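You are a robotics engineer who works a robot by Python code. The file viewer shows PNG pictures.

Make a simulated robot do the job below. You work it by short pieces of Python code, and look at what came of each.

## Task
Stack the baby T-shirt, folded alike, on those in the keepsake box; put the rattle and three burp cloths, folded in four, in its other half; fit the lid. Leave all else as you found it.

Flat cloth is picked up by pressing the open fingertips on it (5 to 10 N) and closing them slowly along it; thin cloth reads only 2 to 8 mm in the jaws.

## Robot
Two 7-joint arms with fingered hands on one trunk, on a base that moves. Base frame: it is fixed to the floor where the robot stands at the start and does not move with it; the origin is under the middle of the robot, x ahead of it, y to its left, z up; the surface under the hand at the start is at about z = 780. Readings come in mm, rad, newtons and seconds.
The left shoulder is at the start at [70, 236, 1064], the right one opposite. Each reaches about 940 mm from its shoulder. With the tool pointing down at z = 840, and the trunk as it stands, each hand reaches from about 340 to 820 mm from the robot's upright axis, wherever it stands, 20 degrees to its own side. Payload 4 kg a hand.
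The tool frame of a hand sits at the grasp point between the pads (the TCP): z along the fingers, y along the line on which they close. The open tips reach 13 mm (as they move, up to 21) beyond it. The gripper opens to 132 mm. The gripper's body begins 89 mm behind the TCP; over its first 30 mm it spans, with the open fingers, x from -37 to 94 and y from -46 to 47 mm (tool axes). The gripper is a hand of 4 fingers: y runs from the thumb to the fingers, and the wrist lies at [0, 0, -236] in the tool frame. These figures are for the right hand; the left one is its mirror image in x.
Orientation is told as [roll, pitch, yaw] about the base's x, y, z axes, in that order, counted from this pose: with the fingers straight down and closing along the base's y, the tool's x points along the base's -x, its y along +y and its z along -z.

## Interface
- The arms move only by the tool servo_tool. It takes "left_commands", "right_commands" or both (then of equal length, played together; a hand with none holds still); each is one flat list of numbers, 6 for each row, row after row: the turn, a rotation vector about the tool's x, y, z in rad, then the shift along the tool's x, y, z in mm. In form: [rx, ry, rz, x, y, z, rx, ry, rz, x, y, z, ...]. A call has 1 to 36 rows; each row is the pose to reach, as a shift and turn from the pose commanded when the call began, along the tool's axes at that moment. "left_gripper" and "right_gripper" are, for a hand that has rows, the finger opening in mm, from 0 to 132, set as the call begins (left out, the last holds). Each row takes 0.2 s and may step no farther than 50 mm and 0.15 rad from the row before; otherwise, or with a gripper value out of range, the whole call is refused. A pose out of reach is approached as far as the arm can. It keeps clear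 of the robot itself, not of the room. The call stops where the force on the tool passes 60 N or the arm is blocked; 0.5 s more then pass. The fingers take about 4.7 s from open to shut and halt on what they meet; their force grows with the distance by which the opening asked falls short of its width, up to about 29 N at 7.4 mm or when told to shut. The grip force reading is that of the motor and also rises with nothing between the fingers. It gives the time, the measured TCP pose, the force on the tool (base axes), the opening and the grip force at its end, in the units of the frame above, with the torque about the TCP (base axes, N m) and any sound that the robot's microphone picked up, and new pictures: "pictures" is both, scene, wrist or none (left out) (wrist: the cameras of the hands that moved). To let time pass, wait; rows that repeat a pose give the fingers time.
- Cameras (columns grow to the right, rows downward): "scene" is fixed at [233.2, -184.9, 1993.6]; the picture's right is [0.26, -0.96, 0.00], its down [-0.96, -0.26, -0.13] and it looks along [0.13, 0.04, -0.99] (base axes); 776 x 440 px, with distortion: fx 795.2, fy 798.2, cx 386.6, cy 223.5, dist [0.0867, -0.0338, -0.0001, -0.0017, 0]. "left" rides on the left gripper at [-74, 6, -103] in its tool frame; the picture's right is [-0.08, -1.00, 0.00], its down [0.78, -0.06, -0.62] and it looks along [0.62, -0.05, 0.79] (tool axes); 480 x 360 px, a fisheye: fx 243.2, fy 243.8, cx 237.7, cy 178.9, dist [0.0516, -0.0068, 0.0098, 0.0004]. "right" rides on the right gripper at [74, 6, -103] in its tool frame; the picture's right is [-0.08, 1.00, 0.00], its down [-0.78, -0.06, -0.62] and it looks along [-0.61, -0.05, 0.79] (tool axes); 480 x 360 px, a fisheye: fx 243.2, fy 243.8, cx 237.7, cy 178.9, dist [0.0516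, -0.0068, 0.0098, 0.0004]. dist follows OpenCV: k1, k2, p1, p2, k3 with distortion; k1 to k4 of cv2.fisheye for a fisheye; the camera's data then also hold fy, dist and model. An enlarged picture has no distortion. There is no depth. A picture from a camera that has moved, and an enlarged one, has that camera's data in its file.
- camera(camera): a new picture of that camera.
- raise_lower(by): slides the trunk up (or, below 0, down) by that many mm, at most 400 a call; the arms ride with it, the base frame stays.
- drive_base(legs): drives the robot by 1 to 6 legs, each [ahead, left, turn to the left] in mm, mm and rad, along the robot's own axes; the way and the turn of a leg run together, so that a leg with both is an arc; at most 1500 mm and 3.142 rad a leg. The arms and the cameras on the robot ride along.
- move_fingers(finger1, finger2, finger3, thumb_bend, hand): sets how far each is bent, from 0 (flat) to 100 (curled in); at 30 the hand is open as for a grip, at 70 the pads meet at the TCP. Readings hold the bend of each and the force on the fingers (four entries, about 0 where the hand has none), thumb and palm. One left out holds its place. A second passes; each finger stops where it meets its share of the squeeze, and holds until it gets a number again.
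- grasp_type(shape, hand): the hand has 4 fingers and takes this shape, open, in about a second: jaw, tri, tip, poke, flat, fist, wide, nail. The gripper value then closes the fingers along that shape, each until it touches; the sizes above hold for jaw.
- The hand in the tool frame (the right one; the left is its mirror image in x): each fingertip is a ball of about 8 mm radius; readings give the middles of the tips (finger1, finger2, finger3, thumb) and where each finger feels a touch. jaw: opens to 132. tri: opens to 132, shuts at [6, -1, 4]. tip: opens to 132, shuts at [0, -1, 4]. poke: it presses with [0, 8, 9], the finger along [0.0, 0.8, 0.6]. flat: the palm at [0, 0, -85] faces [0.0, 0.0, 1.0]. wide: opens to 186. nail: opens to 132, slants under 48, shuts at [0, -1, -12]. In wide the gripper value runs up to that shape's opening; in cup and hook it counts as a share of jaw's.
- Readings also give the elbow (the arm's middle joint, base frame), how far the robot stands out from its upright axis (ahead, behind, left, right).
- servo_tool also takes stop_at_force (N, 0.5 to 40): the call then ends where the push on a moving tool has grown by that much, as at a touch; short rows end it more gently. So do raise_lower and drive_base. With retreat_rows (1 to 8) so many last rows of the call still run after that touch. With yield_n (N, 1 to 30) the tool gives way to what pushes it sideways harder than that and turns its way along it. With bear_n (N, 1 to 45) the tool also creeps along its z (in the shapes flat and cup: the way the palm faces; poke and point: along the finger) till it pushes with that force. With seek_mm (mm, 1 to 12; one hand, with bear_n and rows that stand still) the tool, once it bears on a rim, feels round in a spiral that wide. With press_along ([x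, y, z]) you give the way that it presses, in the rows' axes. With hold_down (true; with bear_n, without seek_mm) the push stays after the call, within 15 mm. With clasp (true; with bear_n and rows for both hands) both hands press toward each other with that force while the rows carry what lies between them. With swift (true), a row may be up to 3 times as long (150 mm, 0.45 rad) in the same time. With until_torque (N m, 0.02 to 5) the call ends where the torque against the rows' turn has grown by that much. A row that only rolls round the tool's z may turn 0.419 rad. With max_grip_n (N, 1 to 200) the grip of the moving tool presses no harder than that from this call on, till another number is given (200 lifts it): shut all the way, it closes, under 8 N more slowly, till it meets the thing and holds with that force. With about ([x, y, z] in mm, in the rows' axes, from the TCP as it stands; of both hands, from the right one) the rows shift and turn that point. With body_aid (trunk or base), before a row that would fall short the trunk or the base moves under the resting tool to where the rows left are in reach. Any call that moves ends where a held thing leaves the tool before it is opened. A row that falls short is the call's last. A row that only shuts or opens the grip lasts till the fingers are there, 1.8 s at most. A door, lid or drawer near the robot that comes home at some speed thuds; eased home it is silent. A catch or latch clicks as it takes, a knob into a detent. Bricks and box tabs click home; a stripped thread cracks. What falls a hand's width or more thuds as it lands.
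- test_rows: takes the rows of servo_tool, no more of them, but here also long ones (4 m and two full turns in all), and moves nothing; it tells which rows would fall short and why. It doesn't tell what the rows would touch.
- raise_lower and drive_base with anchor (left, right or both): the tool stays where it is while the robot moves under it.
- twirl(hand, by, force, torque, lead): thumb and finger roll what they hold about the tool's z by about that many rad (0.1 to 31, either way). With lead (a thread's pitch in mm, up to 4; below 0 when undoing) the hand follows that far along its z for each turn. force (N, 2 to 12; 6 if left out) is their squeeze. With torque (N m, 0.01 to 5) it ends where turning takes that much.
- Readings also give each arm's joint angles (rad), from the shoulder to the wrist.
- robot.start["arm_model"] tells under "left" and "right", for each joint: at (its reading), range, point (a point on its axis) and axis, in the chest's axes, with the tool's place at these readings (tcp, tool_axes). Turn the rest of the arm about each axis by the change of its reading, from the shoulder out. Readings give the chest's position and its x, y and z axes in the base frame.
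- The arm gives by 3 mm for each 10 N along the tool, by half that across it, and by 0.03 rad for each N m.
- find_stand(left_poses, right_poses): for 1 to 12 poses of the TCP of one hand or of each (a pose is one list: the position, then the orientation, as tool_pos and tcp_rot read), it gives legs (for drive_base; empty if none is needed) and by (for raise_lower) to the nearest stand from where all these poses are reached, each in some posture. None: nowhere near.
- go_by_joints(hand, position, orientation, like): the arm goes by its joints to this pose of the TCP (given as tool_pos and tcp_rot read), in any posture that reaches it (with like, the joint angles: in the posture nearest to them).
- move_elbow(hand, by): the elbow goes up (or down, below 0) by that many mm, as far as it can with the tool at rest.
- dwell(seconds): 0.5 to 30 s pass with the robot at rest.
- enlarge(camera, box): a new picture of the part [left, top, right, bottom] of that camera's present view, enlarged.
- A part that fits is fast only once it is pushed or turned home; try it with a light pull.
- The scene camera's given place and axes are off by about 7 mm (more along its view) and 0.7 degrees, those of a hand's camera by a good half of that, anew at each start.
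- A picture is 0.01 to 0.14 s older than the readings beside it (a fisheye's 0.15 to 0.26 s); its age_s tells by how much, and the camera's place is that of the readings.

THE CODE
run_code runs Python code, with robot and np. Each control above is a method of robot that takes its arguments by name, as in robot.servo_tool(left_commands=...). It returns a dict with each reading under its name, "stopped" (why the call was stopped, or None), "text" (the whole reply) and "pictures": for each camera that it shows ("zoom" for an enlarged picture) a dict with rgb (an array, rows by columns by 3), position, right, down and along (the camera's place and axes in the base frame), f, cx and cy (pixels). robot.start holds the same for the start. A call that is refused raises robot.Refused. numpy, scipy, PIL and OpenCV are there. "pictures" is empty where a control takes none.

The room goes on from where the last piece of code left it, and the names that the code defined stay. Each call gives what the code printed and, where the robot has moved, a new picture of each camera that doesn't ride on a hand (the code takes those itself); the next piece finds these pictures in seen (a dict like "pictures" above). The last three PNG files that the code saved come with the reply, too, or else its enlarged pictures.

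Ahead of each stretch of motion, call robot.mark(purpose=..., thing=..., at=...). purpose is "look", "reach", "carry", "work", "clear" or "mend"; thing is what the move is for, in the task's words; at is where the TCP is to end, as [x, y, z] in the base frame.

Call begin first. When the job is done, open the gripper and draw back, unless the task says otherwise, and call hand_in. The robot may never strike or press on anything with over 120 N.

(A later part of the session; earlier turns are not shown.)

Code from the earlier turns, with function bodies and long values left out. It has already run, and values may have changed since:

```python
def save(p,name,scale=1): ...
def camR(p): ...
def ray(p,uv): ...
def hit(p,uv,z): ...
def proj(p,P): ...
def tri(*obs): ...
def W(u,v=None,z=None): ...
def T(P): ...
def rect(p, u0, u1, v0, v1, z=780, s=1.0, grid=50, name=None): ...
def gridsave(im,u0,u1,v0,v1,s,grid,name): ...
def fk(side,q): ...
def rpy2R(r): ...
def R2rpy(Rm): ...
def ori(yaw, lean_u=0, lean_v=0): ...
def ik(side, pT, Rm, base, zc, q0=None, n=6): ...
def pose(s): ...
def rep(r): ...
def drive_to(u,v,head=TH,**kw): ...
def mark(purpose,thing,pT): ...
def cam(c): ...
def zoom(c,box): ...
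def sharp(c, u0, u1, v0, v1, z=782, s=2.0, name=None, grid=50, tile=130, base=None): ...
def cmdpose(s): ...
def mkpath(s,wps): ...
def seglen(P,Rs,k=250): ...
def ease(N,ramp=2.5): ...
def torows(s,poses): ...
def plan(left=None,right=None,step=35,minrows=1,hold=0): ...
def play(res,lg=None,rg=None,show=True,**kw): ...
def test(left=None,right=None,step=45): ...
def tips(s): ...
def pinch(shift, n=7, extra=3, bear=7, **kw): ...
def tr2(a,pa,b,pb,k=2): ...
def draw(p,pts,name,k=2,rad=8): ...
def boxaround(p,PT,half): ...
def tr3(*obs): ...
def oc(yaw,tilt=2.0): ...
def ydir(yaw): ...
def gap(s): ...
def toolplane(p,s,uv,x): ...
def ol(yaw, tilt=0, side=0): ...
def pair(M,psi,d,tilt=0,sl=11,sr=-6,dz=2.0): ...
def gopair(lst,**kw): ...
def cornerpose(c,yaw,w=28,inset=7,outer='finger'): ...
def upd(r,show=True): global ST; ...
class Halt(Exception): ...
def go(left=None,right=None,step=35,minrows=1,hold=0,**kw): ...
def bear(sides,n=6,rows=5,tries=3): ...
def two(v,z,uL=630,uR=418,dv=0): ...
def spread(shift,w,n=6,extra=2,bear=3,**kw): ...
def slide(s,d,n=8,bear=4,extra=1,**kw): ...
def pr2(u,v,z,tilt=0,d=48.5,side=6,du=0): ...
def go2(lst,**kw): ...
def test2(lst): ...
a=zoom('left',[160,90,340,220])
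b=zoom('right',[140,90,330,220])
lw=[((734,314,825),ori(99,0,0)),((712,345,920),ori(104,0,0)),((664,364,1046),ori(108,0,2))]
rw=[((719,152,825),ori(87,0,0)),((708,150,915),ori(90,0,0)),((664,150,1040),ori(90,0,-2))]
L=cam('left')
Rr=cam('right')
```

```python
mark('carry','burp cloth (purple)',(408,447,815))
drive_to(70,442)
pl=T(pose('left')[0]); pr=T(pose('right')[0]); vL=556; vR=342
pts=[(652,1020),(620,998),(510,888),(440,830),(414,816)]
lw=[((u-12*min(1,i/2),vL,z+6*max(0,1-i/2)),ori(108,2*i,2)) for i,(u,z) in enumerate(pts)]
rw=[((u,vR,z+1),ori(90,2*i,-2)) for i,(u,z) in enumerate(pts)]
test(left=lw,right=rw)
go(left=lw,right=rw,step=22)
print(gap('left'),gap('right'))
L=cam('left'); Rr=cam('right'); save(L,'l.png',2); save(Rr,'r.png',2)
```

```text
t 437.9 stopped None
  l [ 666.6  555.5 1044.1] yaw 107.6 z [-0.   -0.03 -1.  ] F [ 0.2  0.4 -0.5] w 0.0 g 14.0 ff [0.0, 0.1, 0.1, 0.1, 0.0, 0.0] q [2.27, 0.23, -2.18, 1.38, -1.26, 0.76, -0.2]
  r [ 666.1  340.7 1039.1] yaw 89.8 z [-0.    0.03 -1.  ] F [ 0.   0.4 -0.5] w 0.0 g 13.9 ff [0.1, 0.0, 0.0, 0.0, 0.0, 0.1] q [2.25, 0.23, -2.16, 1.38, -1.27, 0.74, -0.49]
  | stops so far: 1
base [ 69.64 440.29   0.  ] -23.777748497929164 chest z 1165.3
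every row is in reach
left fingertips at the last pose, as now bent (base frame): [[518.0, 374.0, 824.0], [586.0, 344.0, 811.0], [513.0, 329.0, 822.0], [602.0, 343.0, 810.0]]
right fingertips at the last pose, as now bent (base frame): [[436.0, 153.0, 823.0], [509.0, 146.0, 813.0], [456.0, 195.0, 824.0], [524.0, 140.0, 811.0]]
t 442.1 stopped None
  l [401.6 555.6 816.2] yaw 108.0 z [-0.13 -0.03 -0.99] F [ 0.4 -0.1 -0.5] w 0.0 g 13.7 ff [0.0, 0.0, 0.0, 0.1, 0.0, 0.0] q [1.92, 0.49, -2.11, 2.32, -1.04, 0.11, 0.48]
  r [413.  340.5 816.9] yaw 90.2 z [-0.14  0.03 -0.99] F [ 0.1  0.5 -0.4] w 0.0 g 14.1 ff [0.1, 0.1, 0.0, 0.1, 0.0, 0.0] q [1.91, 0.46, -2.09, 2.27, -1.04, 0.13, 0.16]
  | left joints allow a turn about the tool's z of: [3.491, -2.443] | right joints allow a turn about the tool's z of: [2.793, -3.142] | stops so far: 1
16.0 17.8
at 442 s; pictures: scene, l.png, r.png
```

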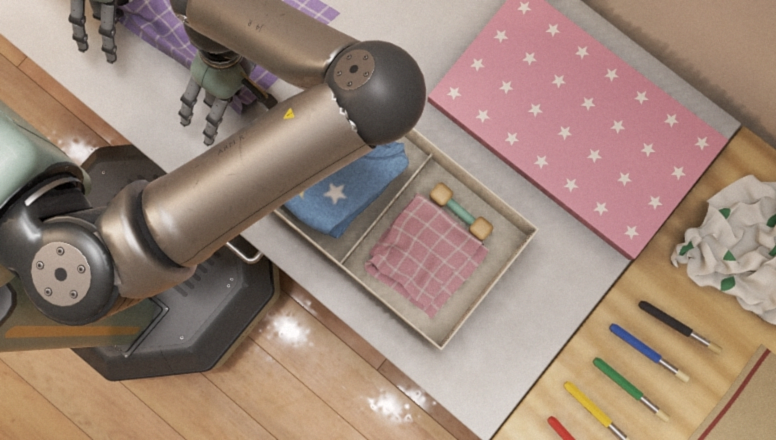

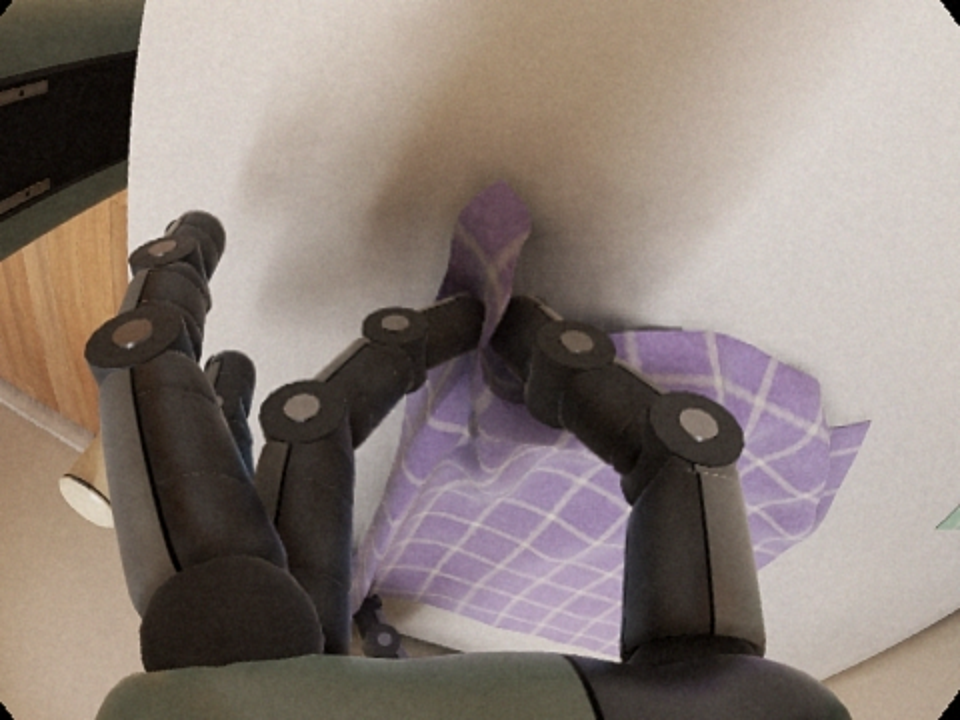

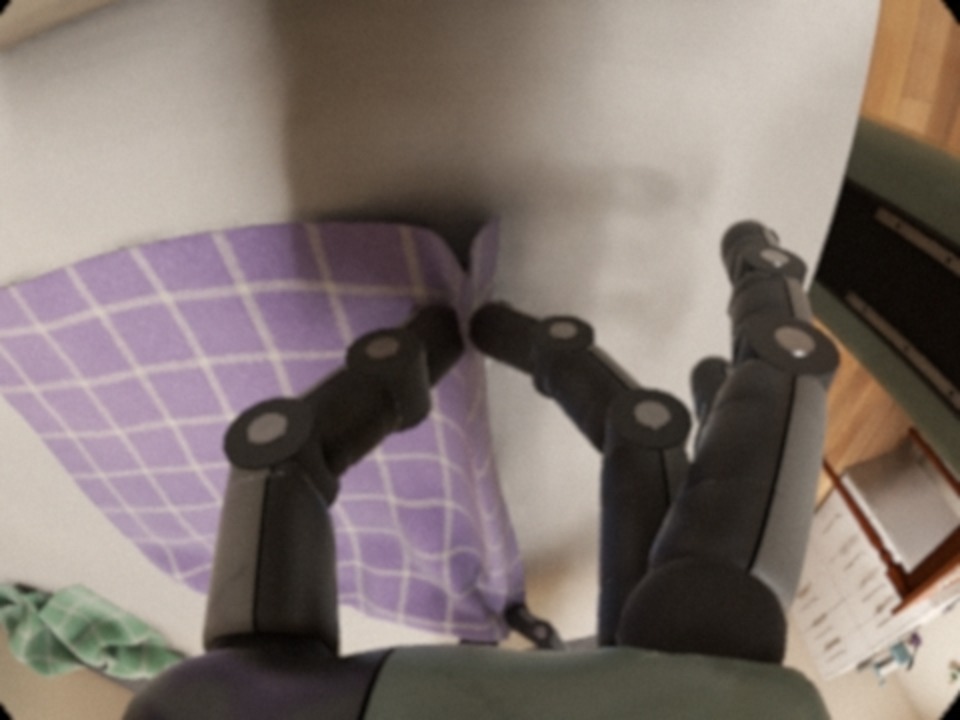

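```python
mark('reach','burp cloth (purple)',(518,448,793))
go(left=[((402,556,818),ori(108,7,2))],right=[((413,341,819),ori(90,7,-2))],lg=35,rg=35,minrows=2,hold=2,show=False)
go(left=[((408,558,848),ori(104,5,1)),((470,560,852),ori(96,2,0)),((516,558,838),ori(90,0.3,0))],right=[((418,340,848),ori(90,5,-1)),((472,340,852),ori(90,2,0)),((518,342,838),ori(90,0.5,0))],step=22)
m1=sharp('left',370,690,420,620,z=783,s=3,name='l.png',grid=20)
m2=sharp('right',370,690,280,480,z=783,s=3,name='r.png',grid=20)
save(m1['p'],'z.png',2)
```

```text
t 445.8 stopped None
  l [515.5 558.2 837.5] yaw 90.4 z [-0.01  0.   -1.  ] F [ 0.2  0.4 -0.3] w 35.0 g 0.0 ff [0.0, 0.0, 0.0, 0.0, 0.0, 0.0] q [2.0, 0.43, -2.15, 2.06, -1.06, 0.17, -0.01]
  r [517.8 342.1 839. ] yaw 90.0 z [-0.01 -0.   -1.  ] F [-0.3 -0.  -0.7] w 36.3 g 0.1 ff [0.0, 0.1, 0.1, 0.0, 0.1, 0.0] q [1.97, 0.41, -2.11, 2.04, -1.08, 0.18, -0.0]
  | left joints allow a turn about the tool's z of: [3.142, -2.967] | right joints allow a turn about the tool's z of: [2.967, -3.142] | stops so far: 1
at 446 s; pictures: scene, l.png, r.png, z.png
```

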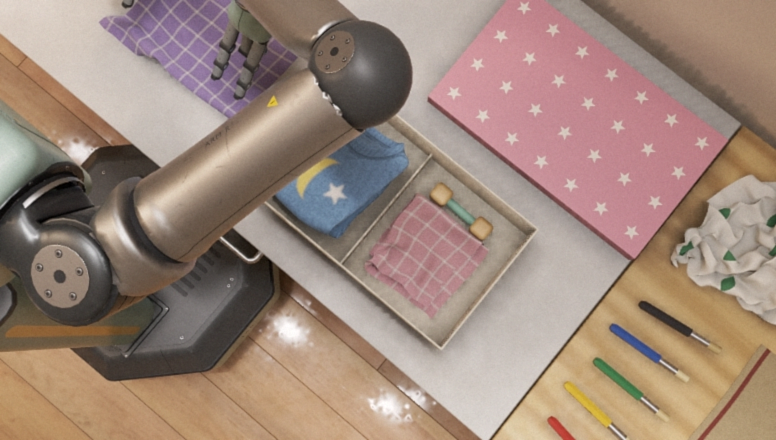

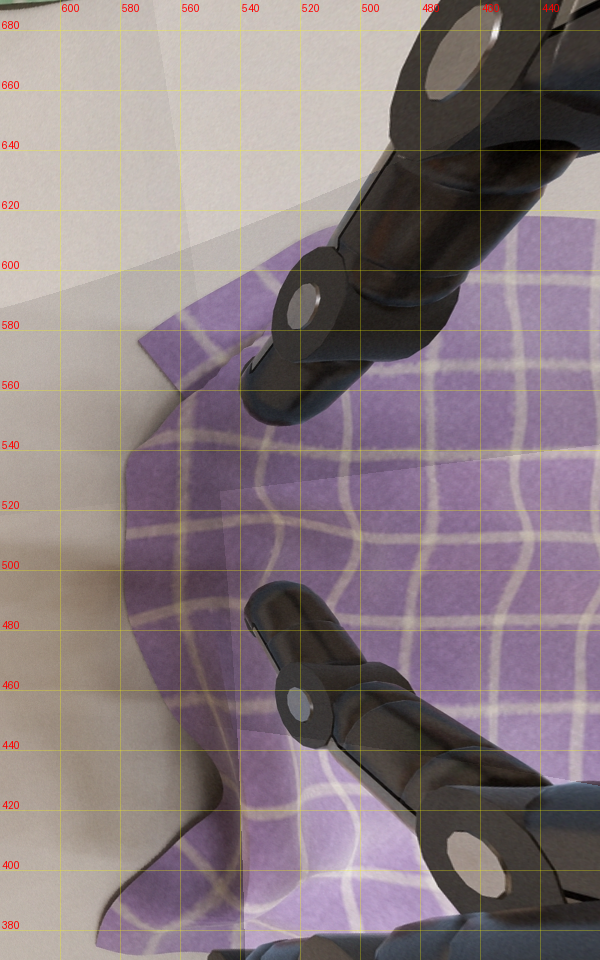

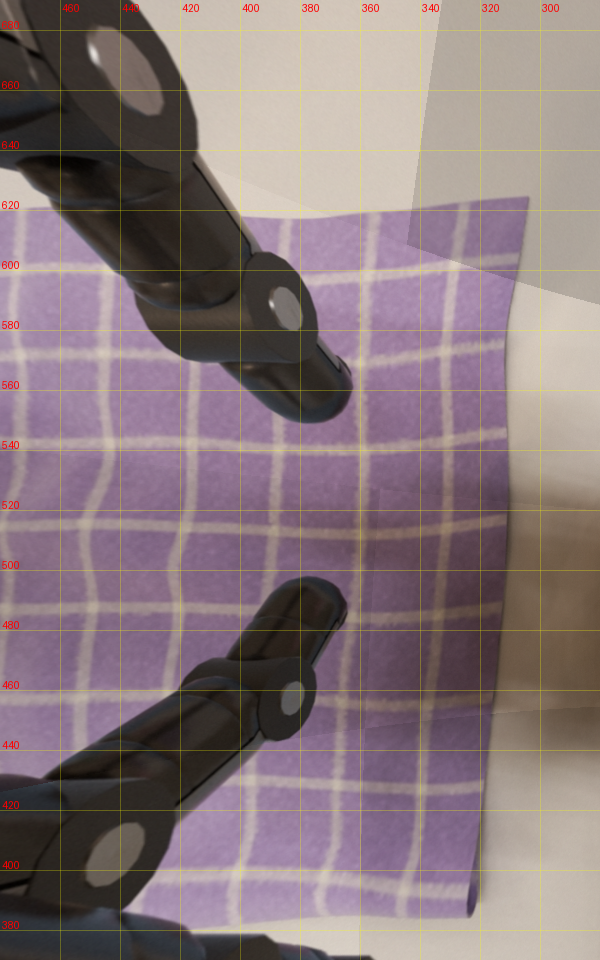

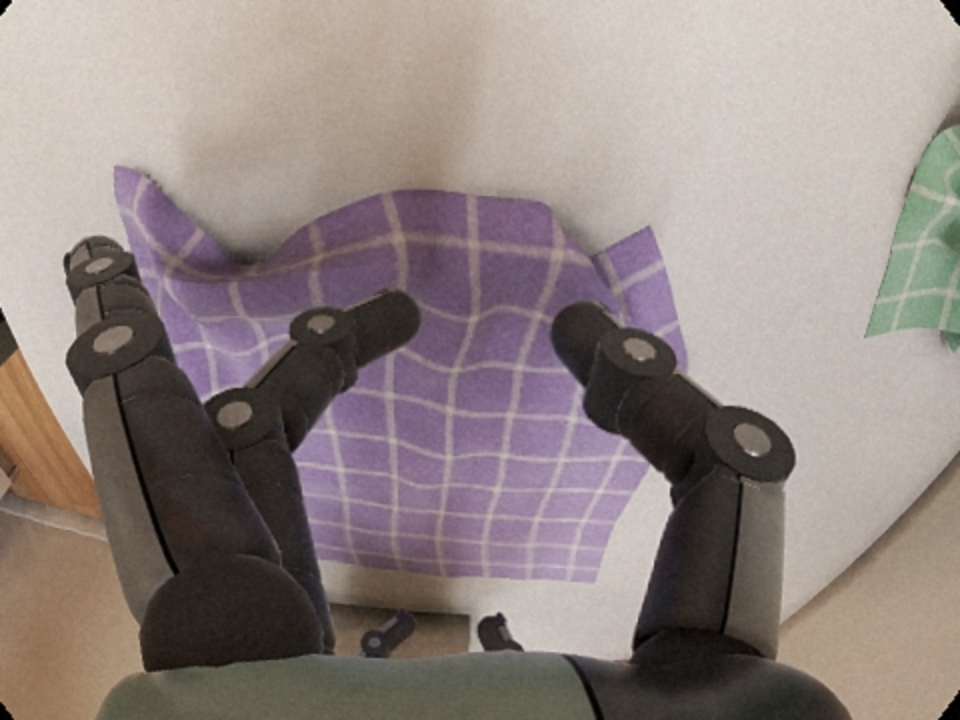

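```python
mark('reach','burp cloth (purple)',(486,446,793))
go(left=[((492,558,815),ori(90,0.3,0)),((487,558,797),ori(90,0.3,0))],right=[((491,335,816),ori(90,0.5,0)),((486,334,798),ori(90,0.5,0))],step=14,show=False)
bear(['left','right'],7)
print(tips('left'),tips('right'))
mark('work','burp cloth (purple)',(486,446,793))
pinch({'left':(0,0),'right':(0,0)},n=8,extra=3,bear=7)
print(gap('left'),gap('right'))
a=zoom('left',[160,90,340,220]); save(a,'l.png',2)
b=zoom('right',[140,90,330,220]); save(b,'r.png',2)
```

```text
t 448.9 stopped None
  l [487.6 557.7 792.5] yaw 89.9 z [-0. -0. -1.] F [-0.1 -0.4  7.9] w 34.5 g 0.1 ff [0.1, 0.1, 0.0, 0.0, 0.0, 0.1] q [1.91, 0.42, -2.19, 2.11, -1.01, 0.04, 0.03]
  r [486.5 333.8 795.1] yaw 89.9 z [-0.  0. -1.] F [-0.6  0.1  8.5] w 34.1 g 0.1 ff [0.0, 0.0, 0.1, 0.0, 0.0, 0.0] q [1.88, 0.42, -2.15, 2.1, -1.05, 0.03, 0.04]
  | left joints allow a turn about the tool's z of: [3.142, -2.967] | right joints allow a turn about the tool's z of: [2.967, -3.142] | stops so far: 1
[[385.93 580.97 804.06]
 [461.72 558.29 787.6 ]
 [384.55 534.88 805.26]
 [514.52 557.09 788.39]] [[383.4  311.43 807.72]
 [461.15 334.18 790.33]
 [385.58 357.32 807.3 ]
 [513.46 334.48 791.17]]
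t 453.2 stopped None
  l [488.3 557.3 792.7] yaw 90.0 z [-0. -0. -1.] F [0.7 0.6 6.5] w 0.0 g 14.3 ff [0.0, 0.0, 0.0, 0.0, 0.1, 0.0] q [1.91, 0.42, -2.19, 2.11, -1.01, 0.04, 0.03]
  r [486.6 334.4 794.5] yaw 89.9 z [-0.  0. -1.] F [ 0.4 -0.   6.3] w 2.2 g 14.3 ff [0.1, 0.1, 0.1, 0.0, 0.1, 0.0] q [1.88, 0.42, -2.14, 2.11, -1.05, 0.03, 0.04]
  | left joints allow a turn about the tool's z of: [3.142, -2.967] | right joints allow a turn about the tool's z of: [2.967, -3.142] | stops so far: 1
17.0 15.6
at 453 s; pictures: scene, l.png, r.png
```

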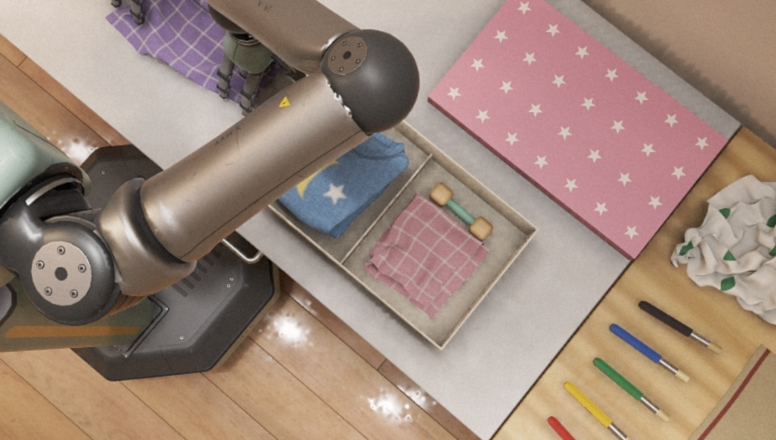

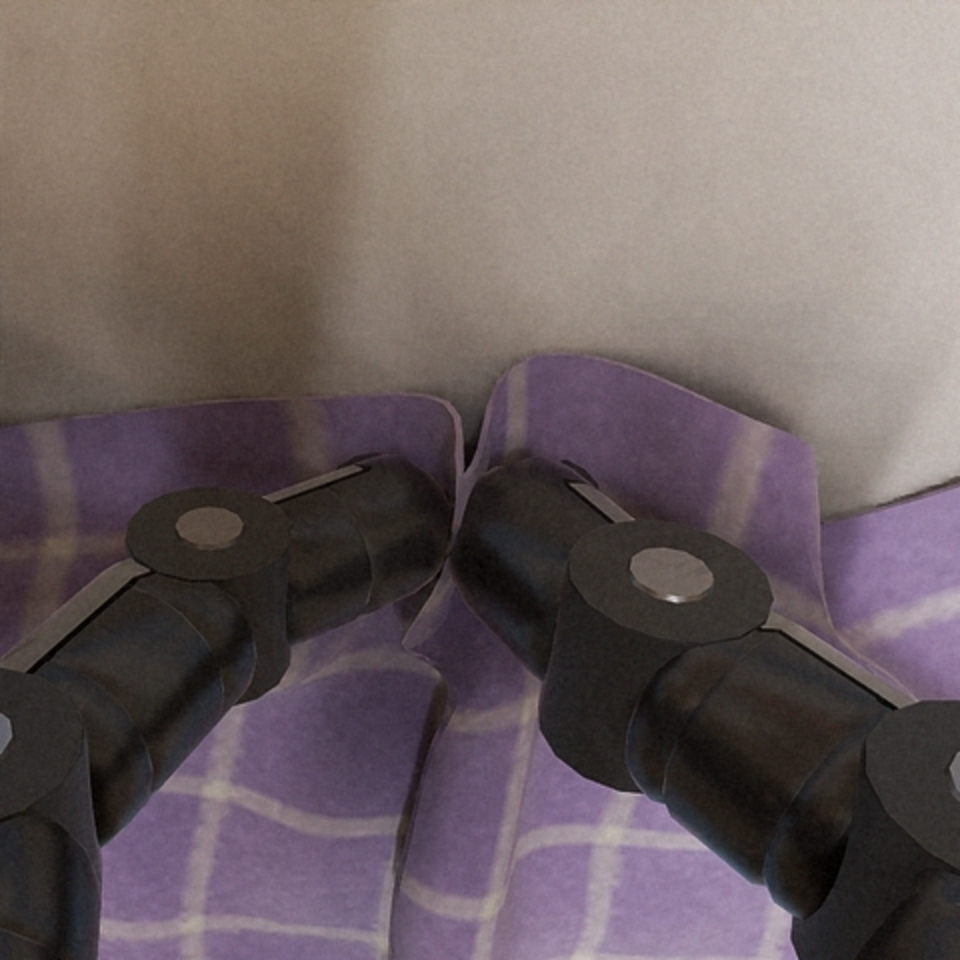

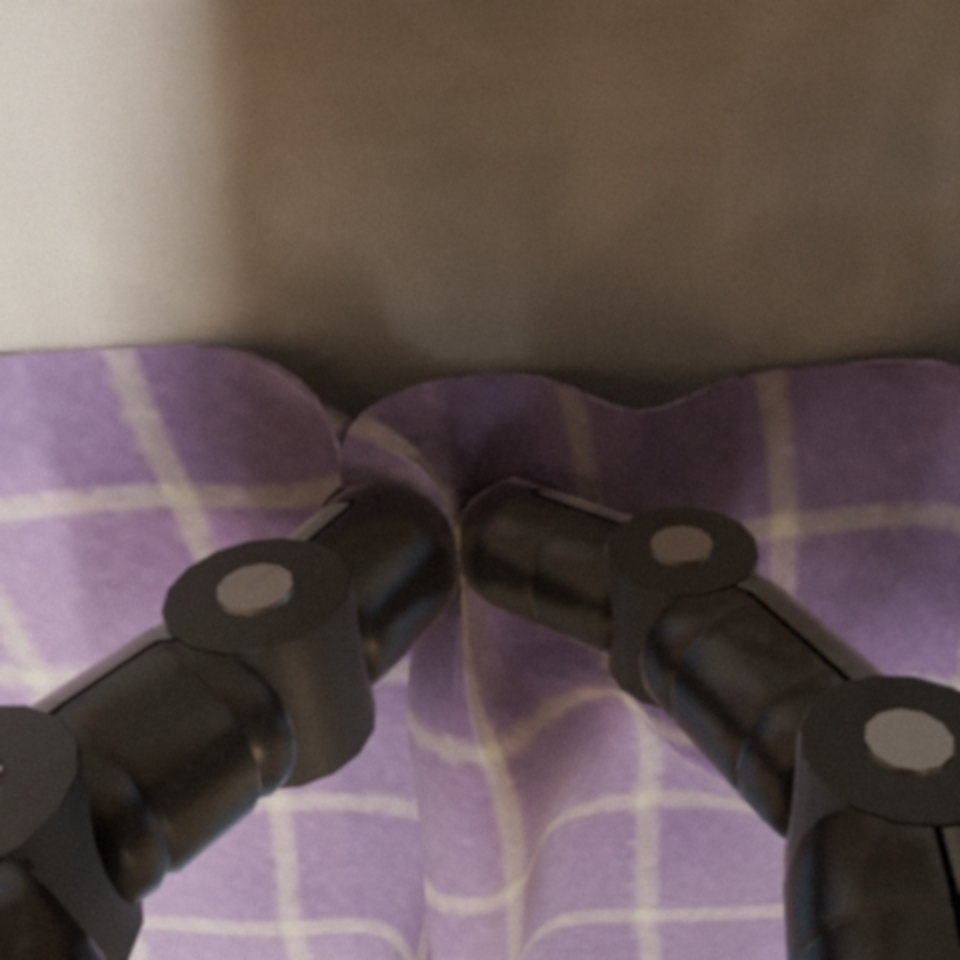

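```python
d=111.5
lst=[((487,446,830),90,d,0,1,-1),((492,456,905),84,d,0,2,-2),((508,495,938),56,d,0,3,-2),((520,535,938),26,d,0,3,-2),((525,556,930),0,d,0,3,-2)]
lay=[((525,535,909),0,d,2,3,-2),((525,500,896),0,d,5,3,-2),((525,440,840),0,d,12,3,-2),((525,408,810),0,d,16,3,-2),((525,394,804),0,d,18,3,-2)]
ps=[pair(*x) for x in lst+lay]; test(left=[p[0] for p in ps],right=[p[1] for p in ps])
```

```text
left hand would fall short: row 21 (row 21: joint 2, 5 at its end (1 is at the shoulder); short by 13.0 mm and 0.035 rad; no clear posture reaches the last pose from here; it does with the base 0.0 mm ahead and -100.0 to the left; it does with the tool turned by [-0.244, 0.105, 0.017] rad about the base axes; with body_aid the robot looks for a place from which the rows are in reach)
left fingertips at the last pose, as now bent (base frame): [[793.0, 161.0, 822.0], [743.0, 108.0, 800.0], [750.0, 178.0, 824.0], [736.0, 93.0, 797.0]]
right fingertips at the last pose, as now bent (base frame): [[547.0, 269.0, 825.0], [540.0, 197.0, 802.0], [589.0, 251.0, 826.0], [534.0, 182.0, 798.0]]
at 453 s; pictures: scene
```

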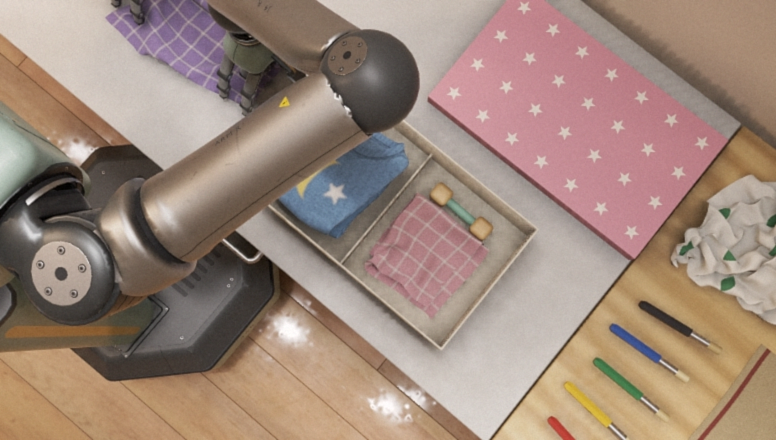

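```python
U0=512
lst=[((487,446,830),90,d,0,1,-1),((492,458,905),84,d,0,1,-2),((502,505,938),56,d,0,1,-2),((510,555,938),26,d,0,1,-2),((U0,580,930),0,d,0,1,-2)]
lay=[((U0,559,909),0,d,2,1,-2),((U0,524,896),0,d,4,1,-2),((U0,464,840),0,d,9,1,-2),((U0,432,810),0,d,12,1,-2),((U0,416,803),0,d,13,1,-2)]
ps=[pair(*x) for x in lst+lay]; test(left=[p[0] for p in ps],right=[p[1] for p in ps])
```

```text
every row is in reach
left fingertips at the last pose, as now bent (base frame): [[790.0, 188.0, 815.0], [740.0, 133.0, 798.0], [748.0, 205.0, 816.0], [733.0, 118.0, 796.0]]
right fingertips at the last pose, as now bent (base frame): [[544.0, 296.0, 818.0], [537.0, 222.0, 801.0], [586.0, 278.0, 818.0], [530.0, 207.0, 798.0]]
at 453 s; pictures: scene
```

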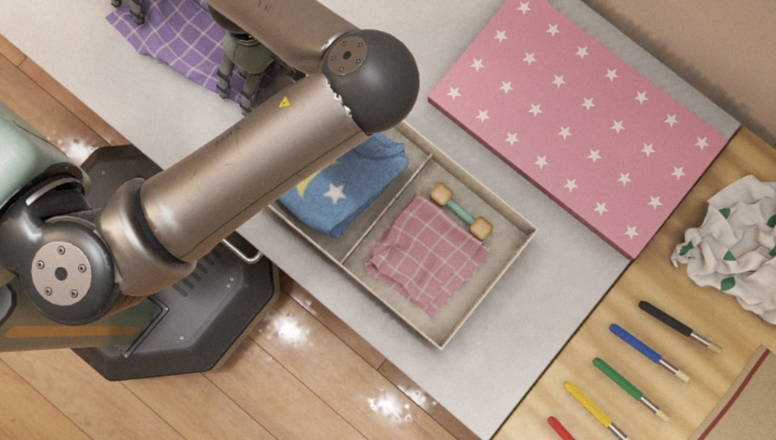

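```python
mark('work','burp cloth (purple)',(U0,416,803))
gopair(lst,step=26)
print(gap('left'),gap('right'))
L=cam('left'); Rr=cam('right'); save(L,'l.png',2); save(Rr,'r.png',2)
```

```text
t 457.9 stopped None
  l [623.1 580.3 928.8] yaw -0.3 z [-0.02 -0.   -1.  ] F [-0.1  0.4 -0.8] w 0.0 g 14.0 ff [0.1, 0.1, 0.0, 0.0, 0.0, 0.1] q [2.16, 0.36, -2.22, 1.68, -1.09, 0.51, -1.89]
  r [400.7 579.5 930.7] yaw -0.0 z [ 0.03 -0.   -1.  ] F [-0.3  0.2 -0.4] w 1.3 g 14.4 ff [0.0, 0.0, 0.0, 0.0, 0.0, 0.1] q [2.08, -0.19, -1.71, 1.87, -1.2, 0.38, 2.1]
  | left joints allow a turn about the tool's z of: [1.222, -4.887] | right joints allow a turn about the tool's z of: [0.873, -2.618] | stops so far: 1
16.2 15.6
at 458 s; pictures: scene, l.png, r.png
```

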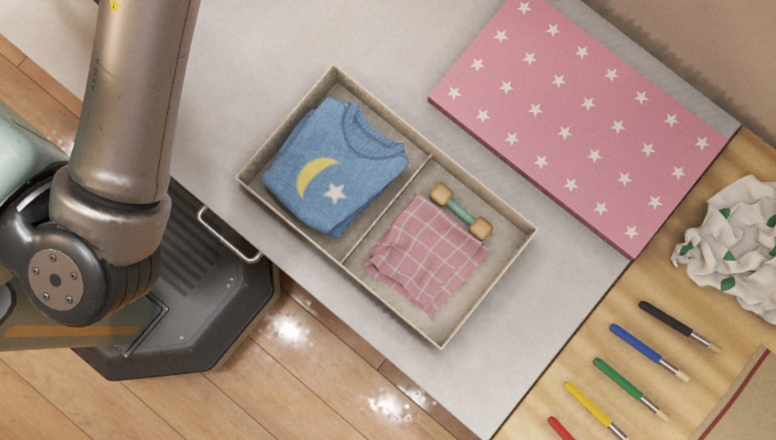

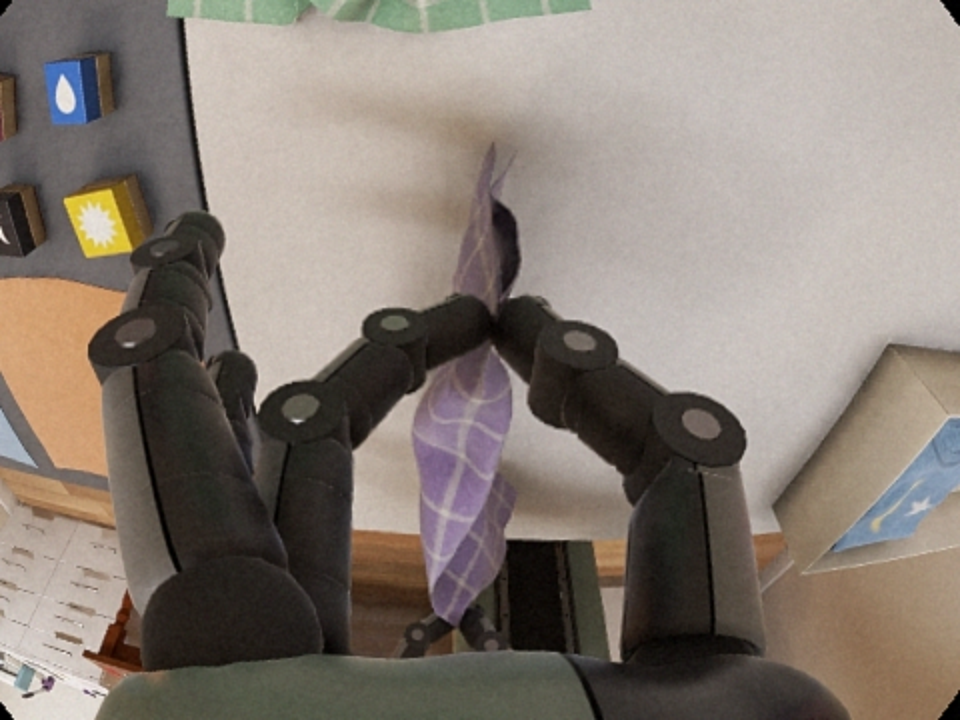

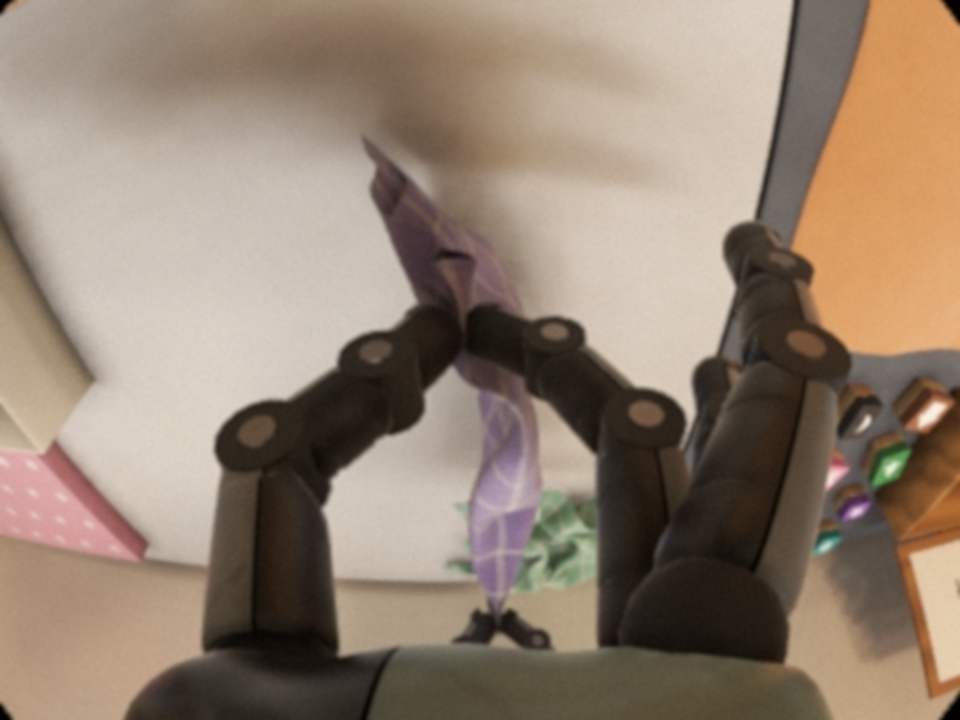

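```python
d=113
lay=[((U0,559,909),0,d,2,1,-2),((U0,524,896),0,d,4,1,-2),((U0,464,840),0,d,9,1,-2),((U0,432,810),0,d,12,1,-2),((U0,416,803),0,d,13,1,-2)]
gopair(lay,step=18)
print(gap('left'),gap('right'))
m1=sharp('left',360,680,370,590,z=785,s=3,name='l.png',grid=20)
m2=sharp('right',360,680,370,590,z=785,s=3,name='r.png',grid=20)
save(m1['p'],'z.png',2)
```

```text
t 463.1 stopped None
  l [624.9 415.8 802.3] yaw -0.0 z [-0.02  0.22 -0.97] F [ 0.3  0.5 -0.6] w 0.0 g 13.9 ff [0.2, 0.0, 0.1, 0.0, 0.0, 0.0] q [1.81, -0.28, -2.26, 1.12, -1.22, 0.5, -1.78]
  r [400.  415.4 805.4] yaw 0.3 z [ 0.03  0.22 -0.97] F [-0.1  0.4 -0.4] w 1.3 g 13.9 ff [0.0, 0.0, 0.0, 0.1, 0.0, 0.1] q [1.8, 0.39, -2.03, 2.36, -0.96, -0.21, 1.87]
  | left joints allow a turn about the tool's z of: [1.396, -4.887] | right joints allow a turn about the tool's z of: [1.047, -4.887] | stops so far: 1
16.2 15.6
at 463 s; pictures: scene, l.png, r.png, z.png
```

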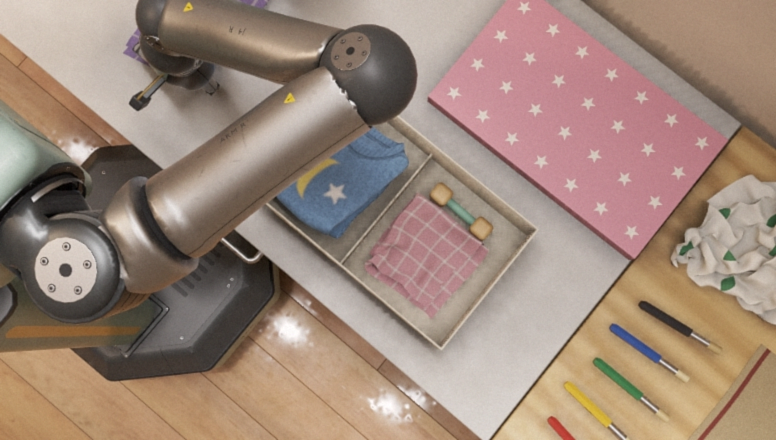

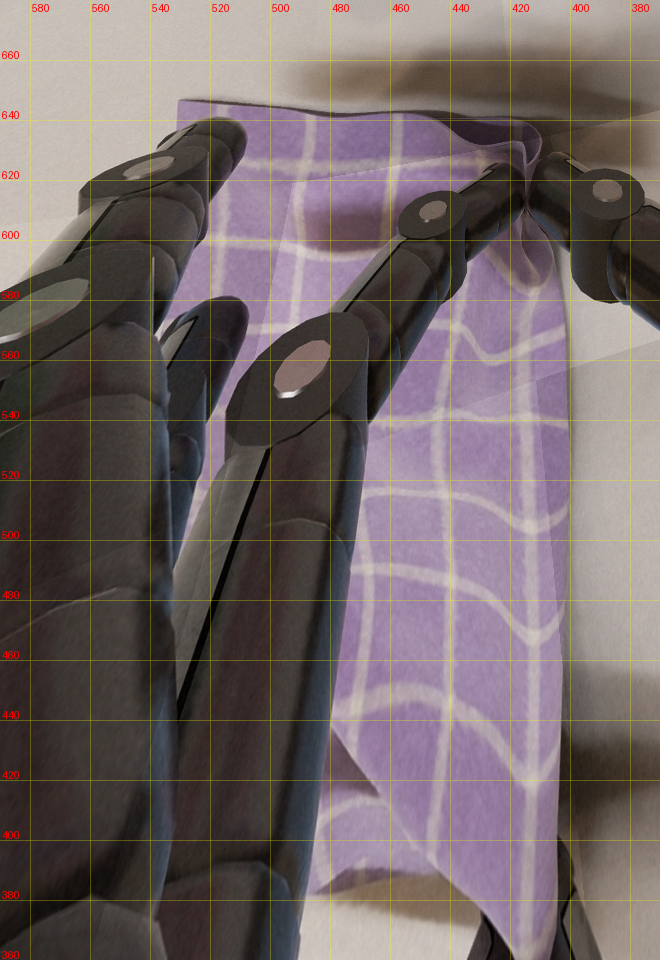

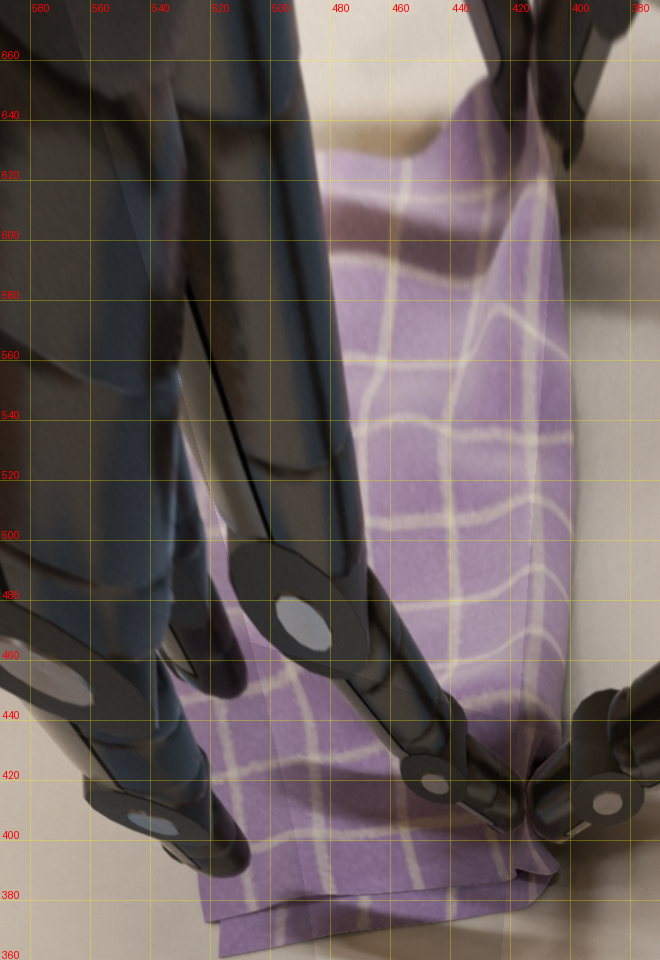

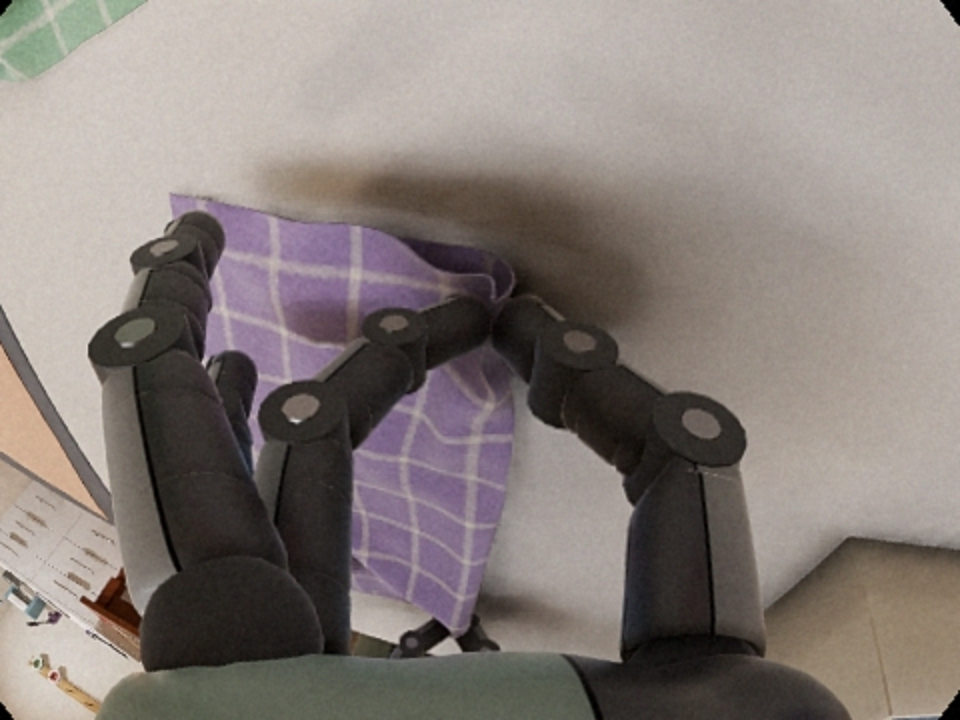

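```python
mark('reach','burp cloth (purple)',(508,465,795))
gopair([((U0,400,803),0,d,11,1,-2)],lg=24,rg=24,minrows=4,hold=1,show=False)
lw=[((U0+d,400,836),ol(2,8,1)),((580,472,848),ori(45,3,5)),((510,510,836),ori(90,-0.6,6))]
rw=[((U0-d,399,838),ol(2,8,-2)),((450,398,848),ori(45,2,-5)),((508,418,838),ori(90,0.6,-6))]
test(left=lw,right=rw)
go(left=lw,right=rw,lg=38,rg=38,step=22)
m1=sharp('left',350,670,370,570,z=786,s=3,name='l.png',grid=20)
m2=sharp('right',350,670,370,570,z=786,s=3,name='r.png',grid=20)
save(m2['p'],'z.png',2)
```

```text
every row is in reach
left fingertips at the last pose, as now bent (base frame): [[590.0, 322.0, 845.0], [655.0, 266.0, 831.0], [574.0, 279.0, 847.0], [693.0, 249.0, 832.0]]
right fingertips at the last pose, as now bent (base frame): [[531.0, 195.0, 849.0], [616.0, 185.0, 833.0], [549.0, 238.0, 853.0], [655.0, 168.0, 834.0]]
t 469.8 stopped None
  l [509.9 509.9 835.9] yaw 90.1 z [ 0.01 -0.11 -0.99] F [-0.2  0.4 -0.6] w 38.1 g 0.0 ff [0.0, 0.0, 0.1, 0.0, 0.0, 0.1] q [1.76, 0.48, -1.86, 2.05, -1.21, 0.05, -0.02]
  r [507.5 419.1 837.9] yaw 90.3 z [-0.01  0.1  -0.99] F [ 0.   0.4 -0.2] w 38.1 g 0.1 ff [0.1, 0.0, 0.0, 0.0, 0.0, 0.0] q [1.99, 0.26, -2.13, 2.0, -0.9, 0.19, 0.12]
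  | left joints allow a turn about the tool's z of: [3.142, -2.967] | right joints allow a turn about the tool's z of: [2.967, -3.316] | stops so far: 1
at 470 s; pictures: scene, l.png, r.png, z.png
```

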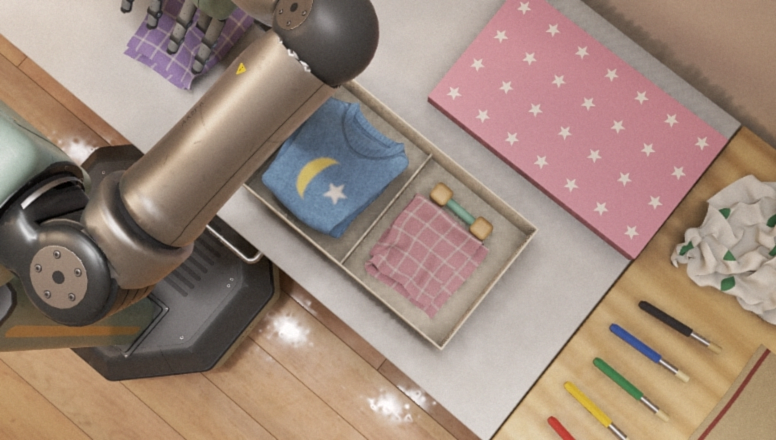

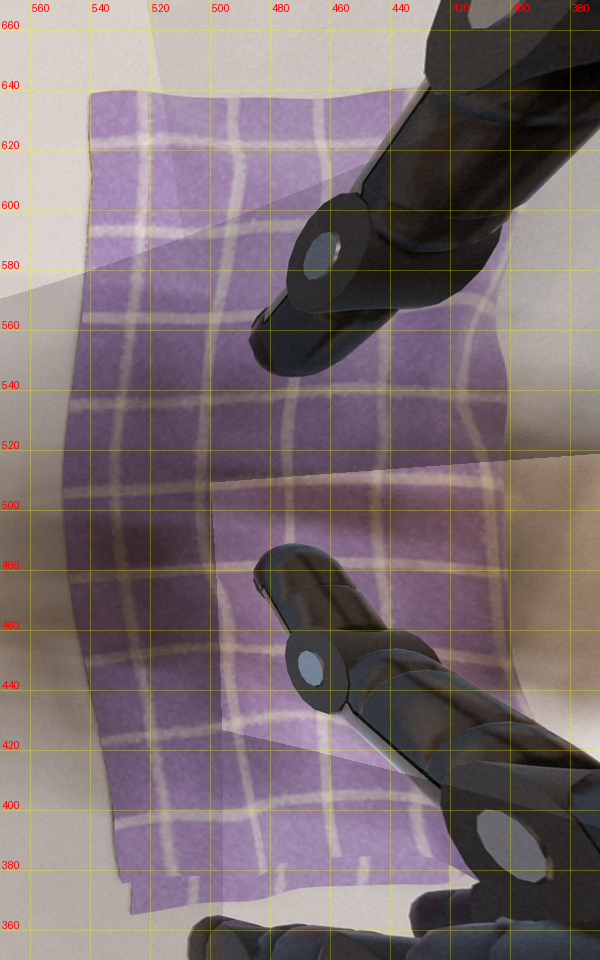

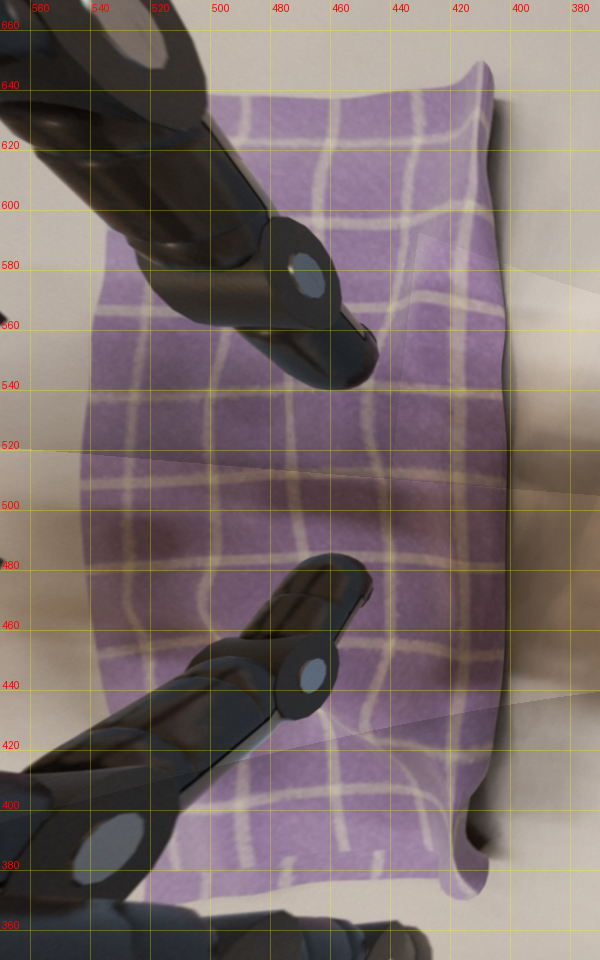

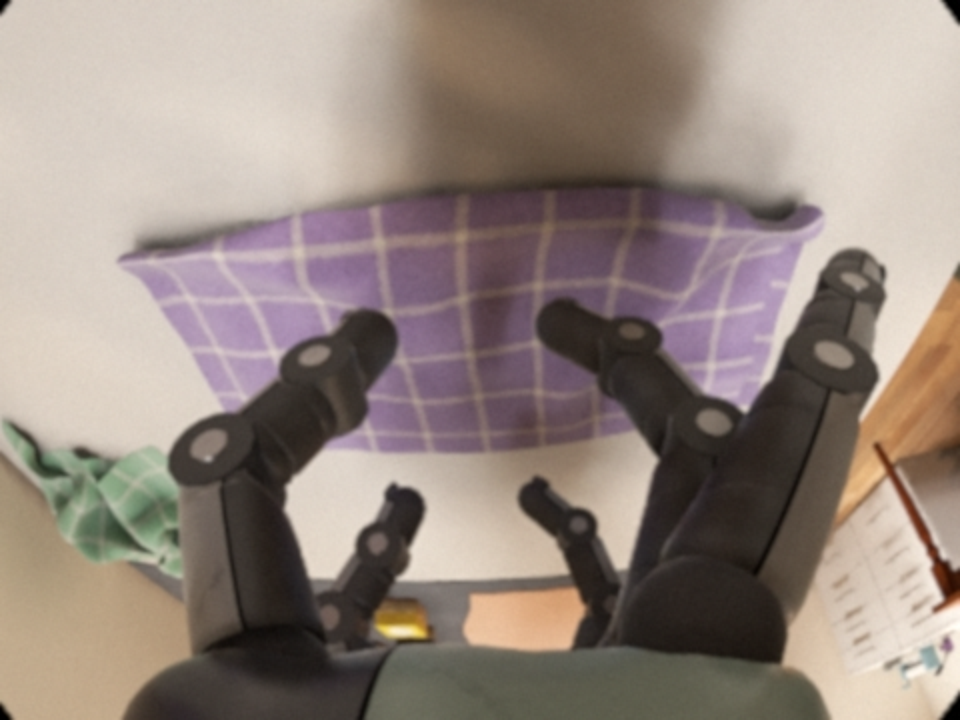

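```python
LL=ori(90,-1.0,5); RRr=ori(90,0.5,-5)
mark('reach','burp cloth (purple)',(501,465,794))
go(left=[((501,510,814),LL),((500,510,798),LL)],right=[((503,420,816),RRr),((502,420,800),RRr)],step=14,show=False)
bear(['left','right'],8)
print(tips('left'),tips('right'))
mark('work','burp cloth (purple)',(501,465,794))
pinch({'left':(0,0),'right':(0,0)},n=8,extra=3,bear=8)
print(gap('left'),gap('right'))
a=zoom('left',[160,70,340,220]); save(a,'l.png',2)
b=zoom('right',[140,80,330,220]); save(b,'r.png',2)
```

```text
t 472.7 stopped None
  l [498.9 509.2 792.8] yaw 90.1 z [ 0.01 -0.09 -1.  ] F [-1.6  1.6 10.3] w 38.7 g 0.2 ff [0.0, 0.0, 0.0, 0.1, 0.0, 0.1] q [1.68, 0.45, -1.9, 2.03, -1.18, -0.05, -0.02]
  r [502.5 420.5 795.7] yaw 89.6 z [-0.    0.09 -1.  ] F [-0.6 -1.   9.1] w 38.5 g 0.1 ff [0.1, 0.0, 0.0, 0.1, 0.1, 0.0] q [1.9, 0.23, -2.17, 1.97, -0.89, 0.1, 0.13]
  | left joints allow a turn about the tool's z of: [3.142, -2.967] | right joints allow a turn about the tool's z of: [2.967, -3.316] | stops so far: 1
[[397.56 533.2  800.28]
 [471.68 508.85 787.23]
 [395.45 487.25 805.16]
 [527.15 507.84 789.41]] [[400.28 397.53 805.79]
 [474.58 420.89 790.71]
 [399.9  442.56 810.91]
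 [530.48 420.01 792.75]]
t 477.2 stopped None
  l [500.9 508.7 792.6] yaw 90.1 z [ 0.02 -0.09 -1.  ] F [0.5 0.3 8.7] w 2.2 g 13.8 ff [0.1, 0.0, 0.0, 0.1, 0.1, 0.1] q [1.68, 0.45, -1.9, 2.03, -1.18, -0.06, -0.02]
  r [503.1 421.2 795. ] yaw 89.6 z [-0.    0.09 -1.  ] F [1.  0.  6.5] w 3.7 g 13.9 ff [0.0, 0.2, 0.0, 0.0, 0.0, 0.0] q [1.9, 0.23, -2.16, 1.97, -0.89, 0.09, 0.13]
  | left joints allow a turn about the tool's z of: [3.142, -2.967] | right joints allow a turn about the tool's z of: [2.967, -3.316] | stops so far: 1
18.9 16.8
at 477 s; pictures: scene, l.png, r.png
```

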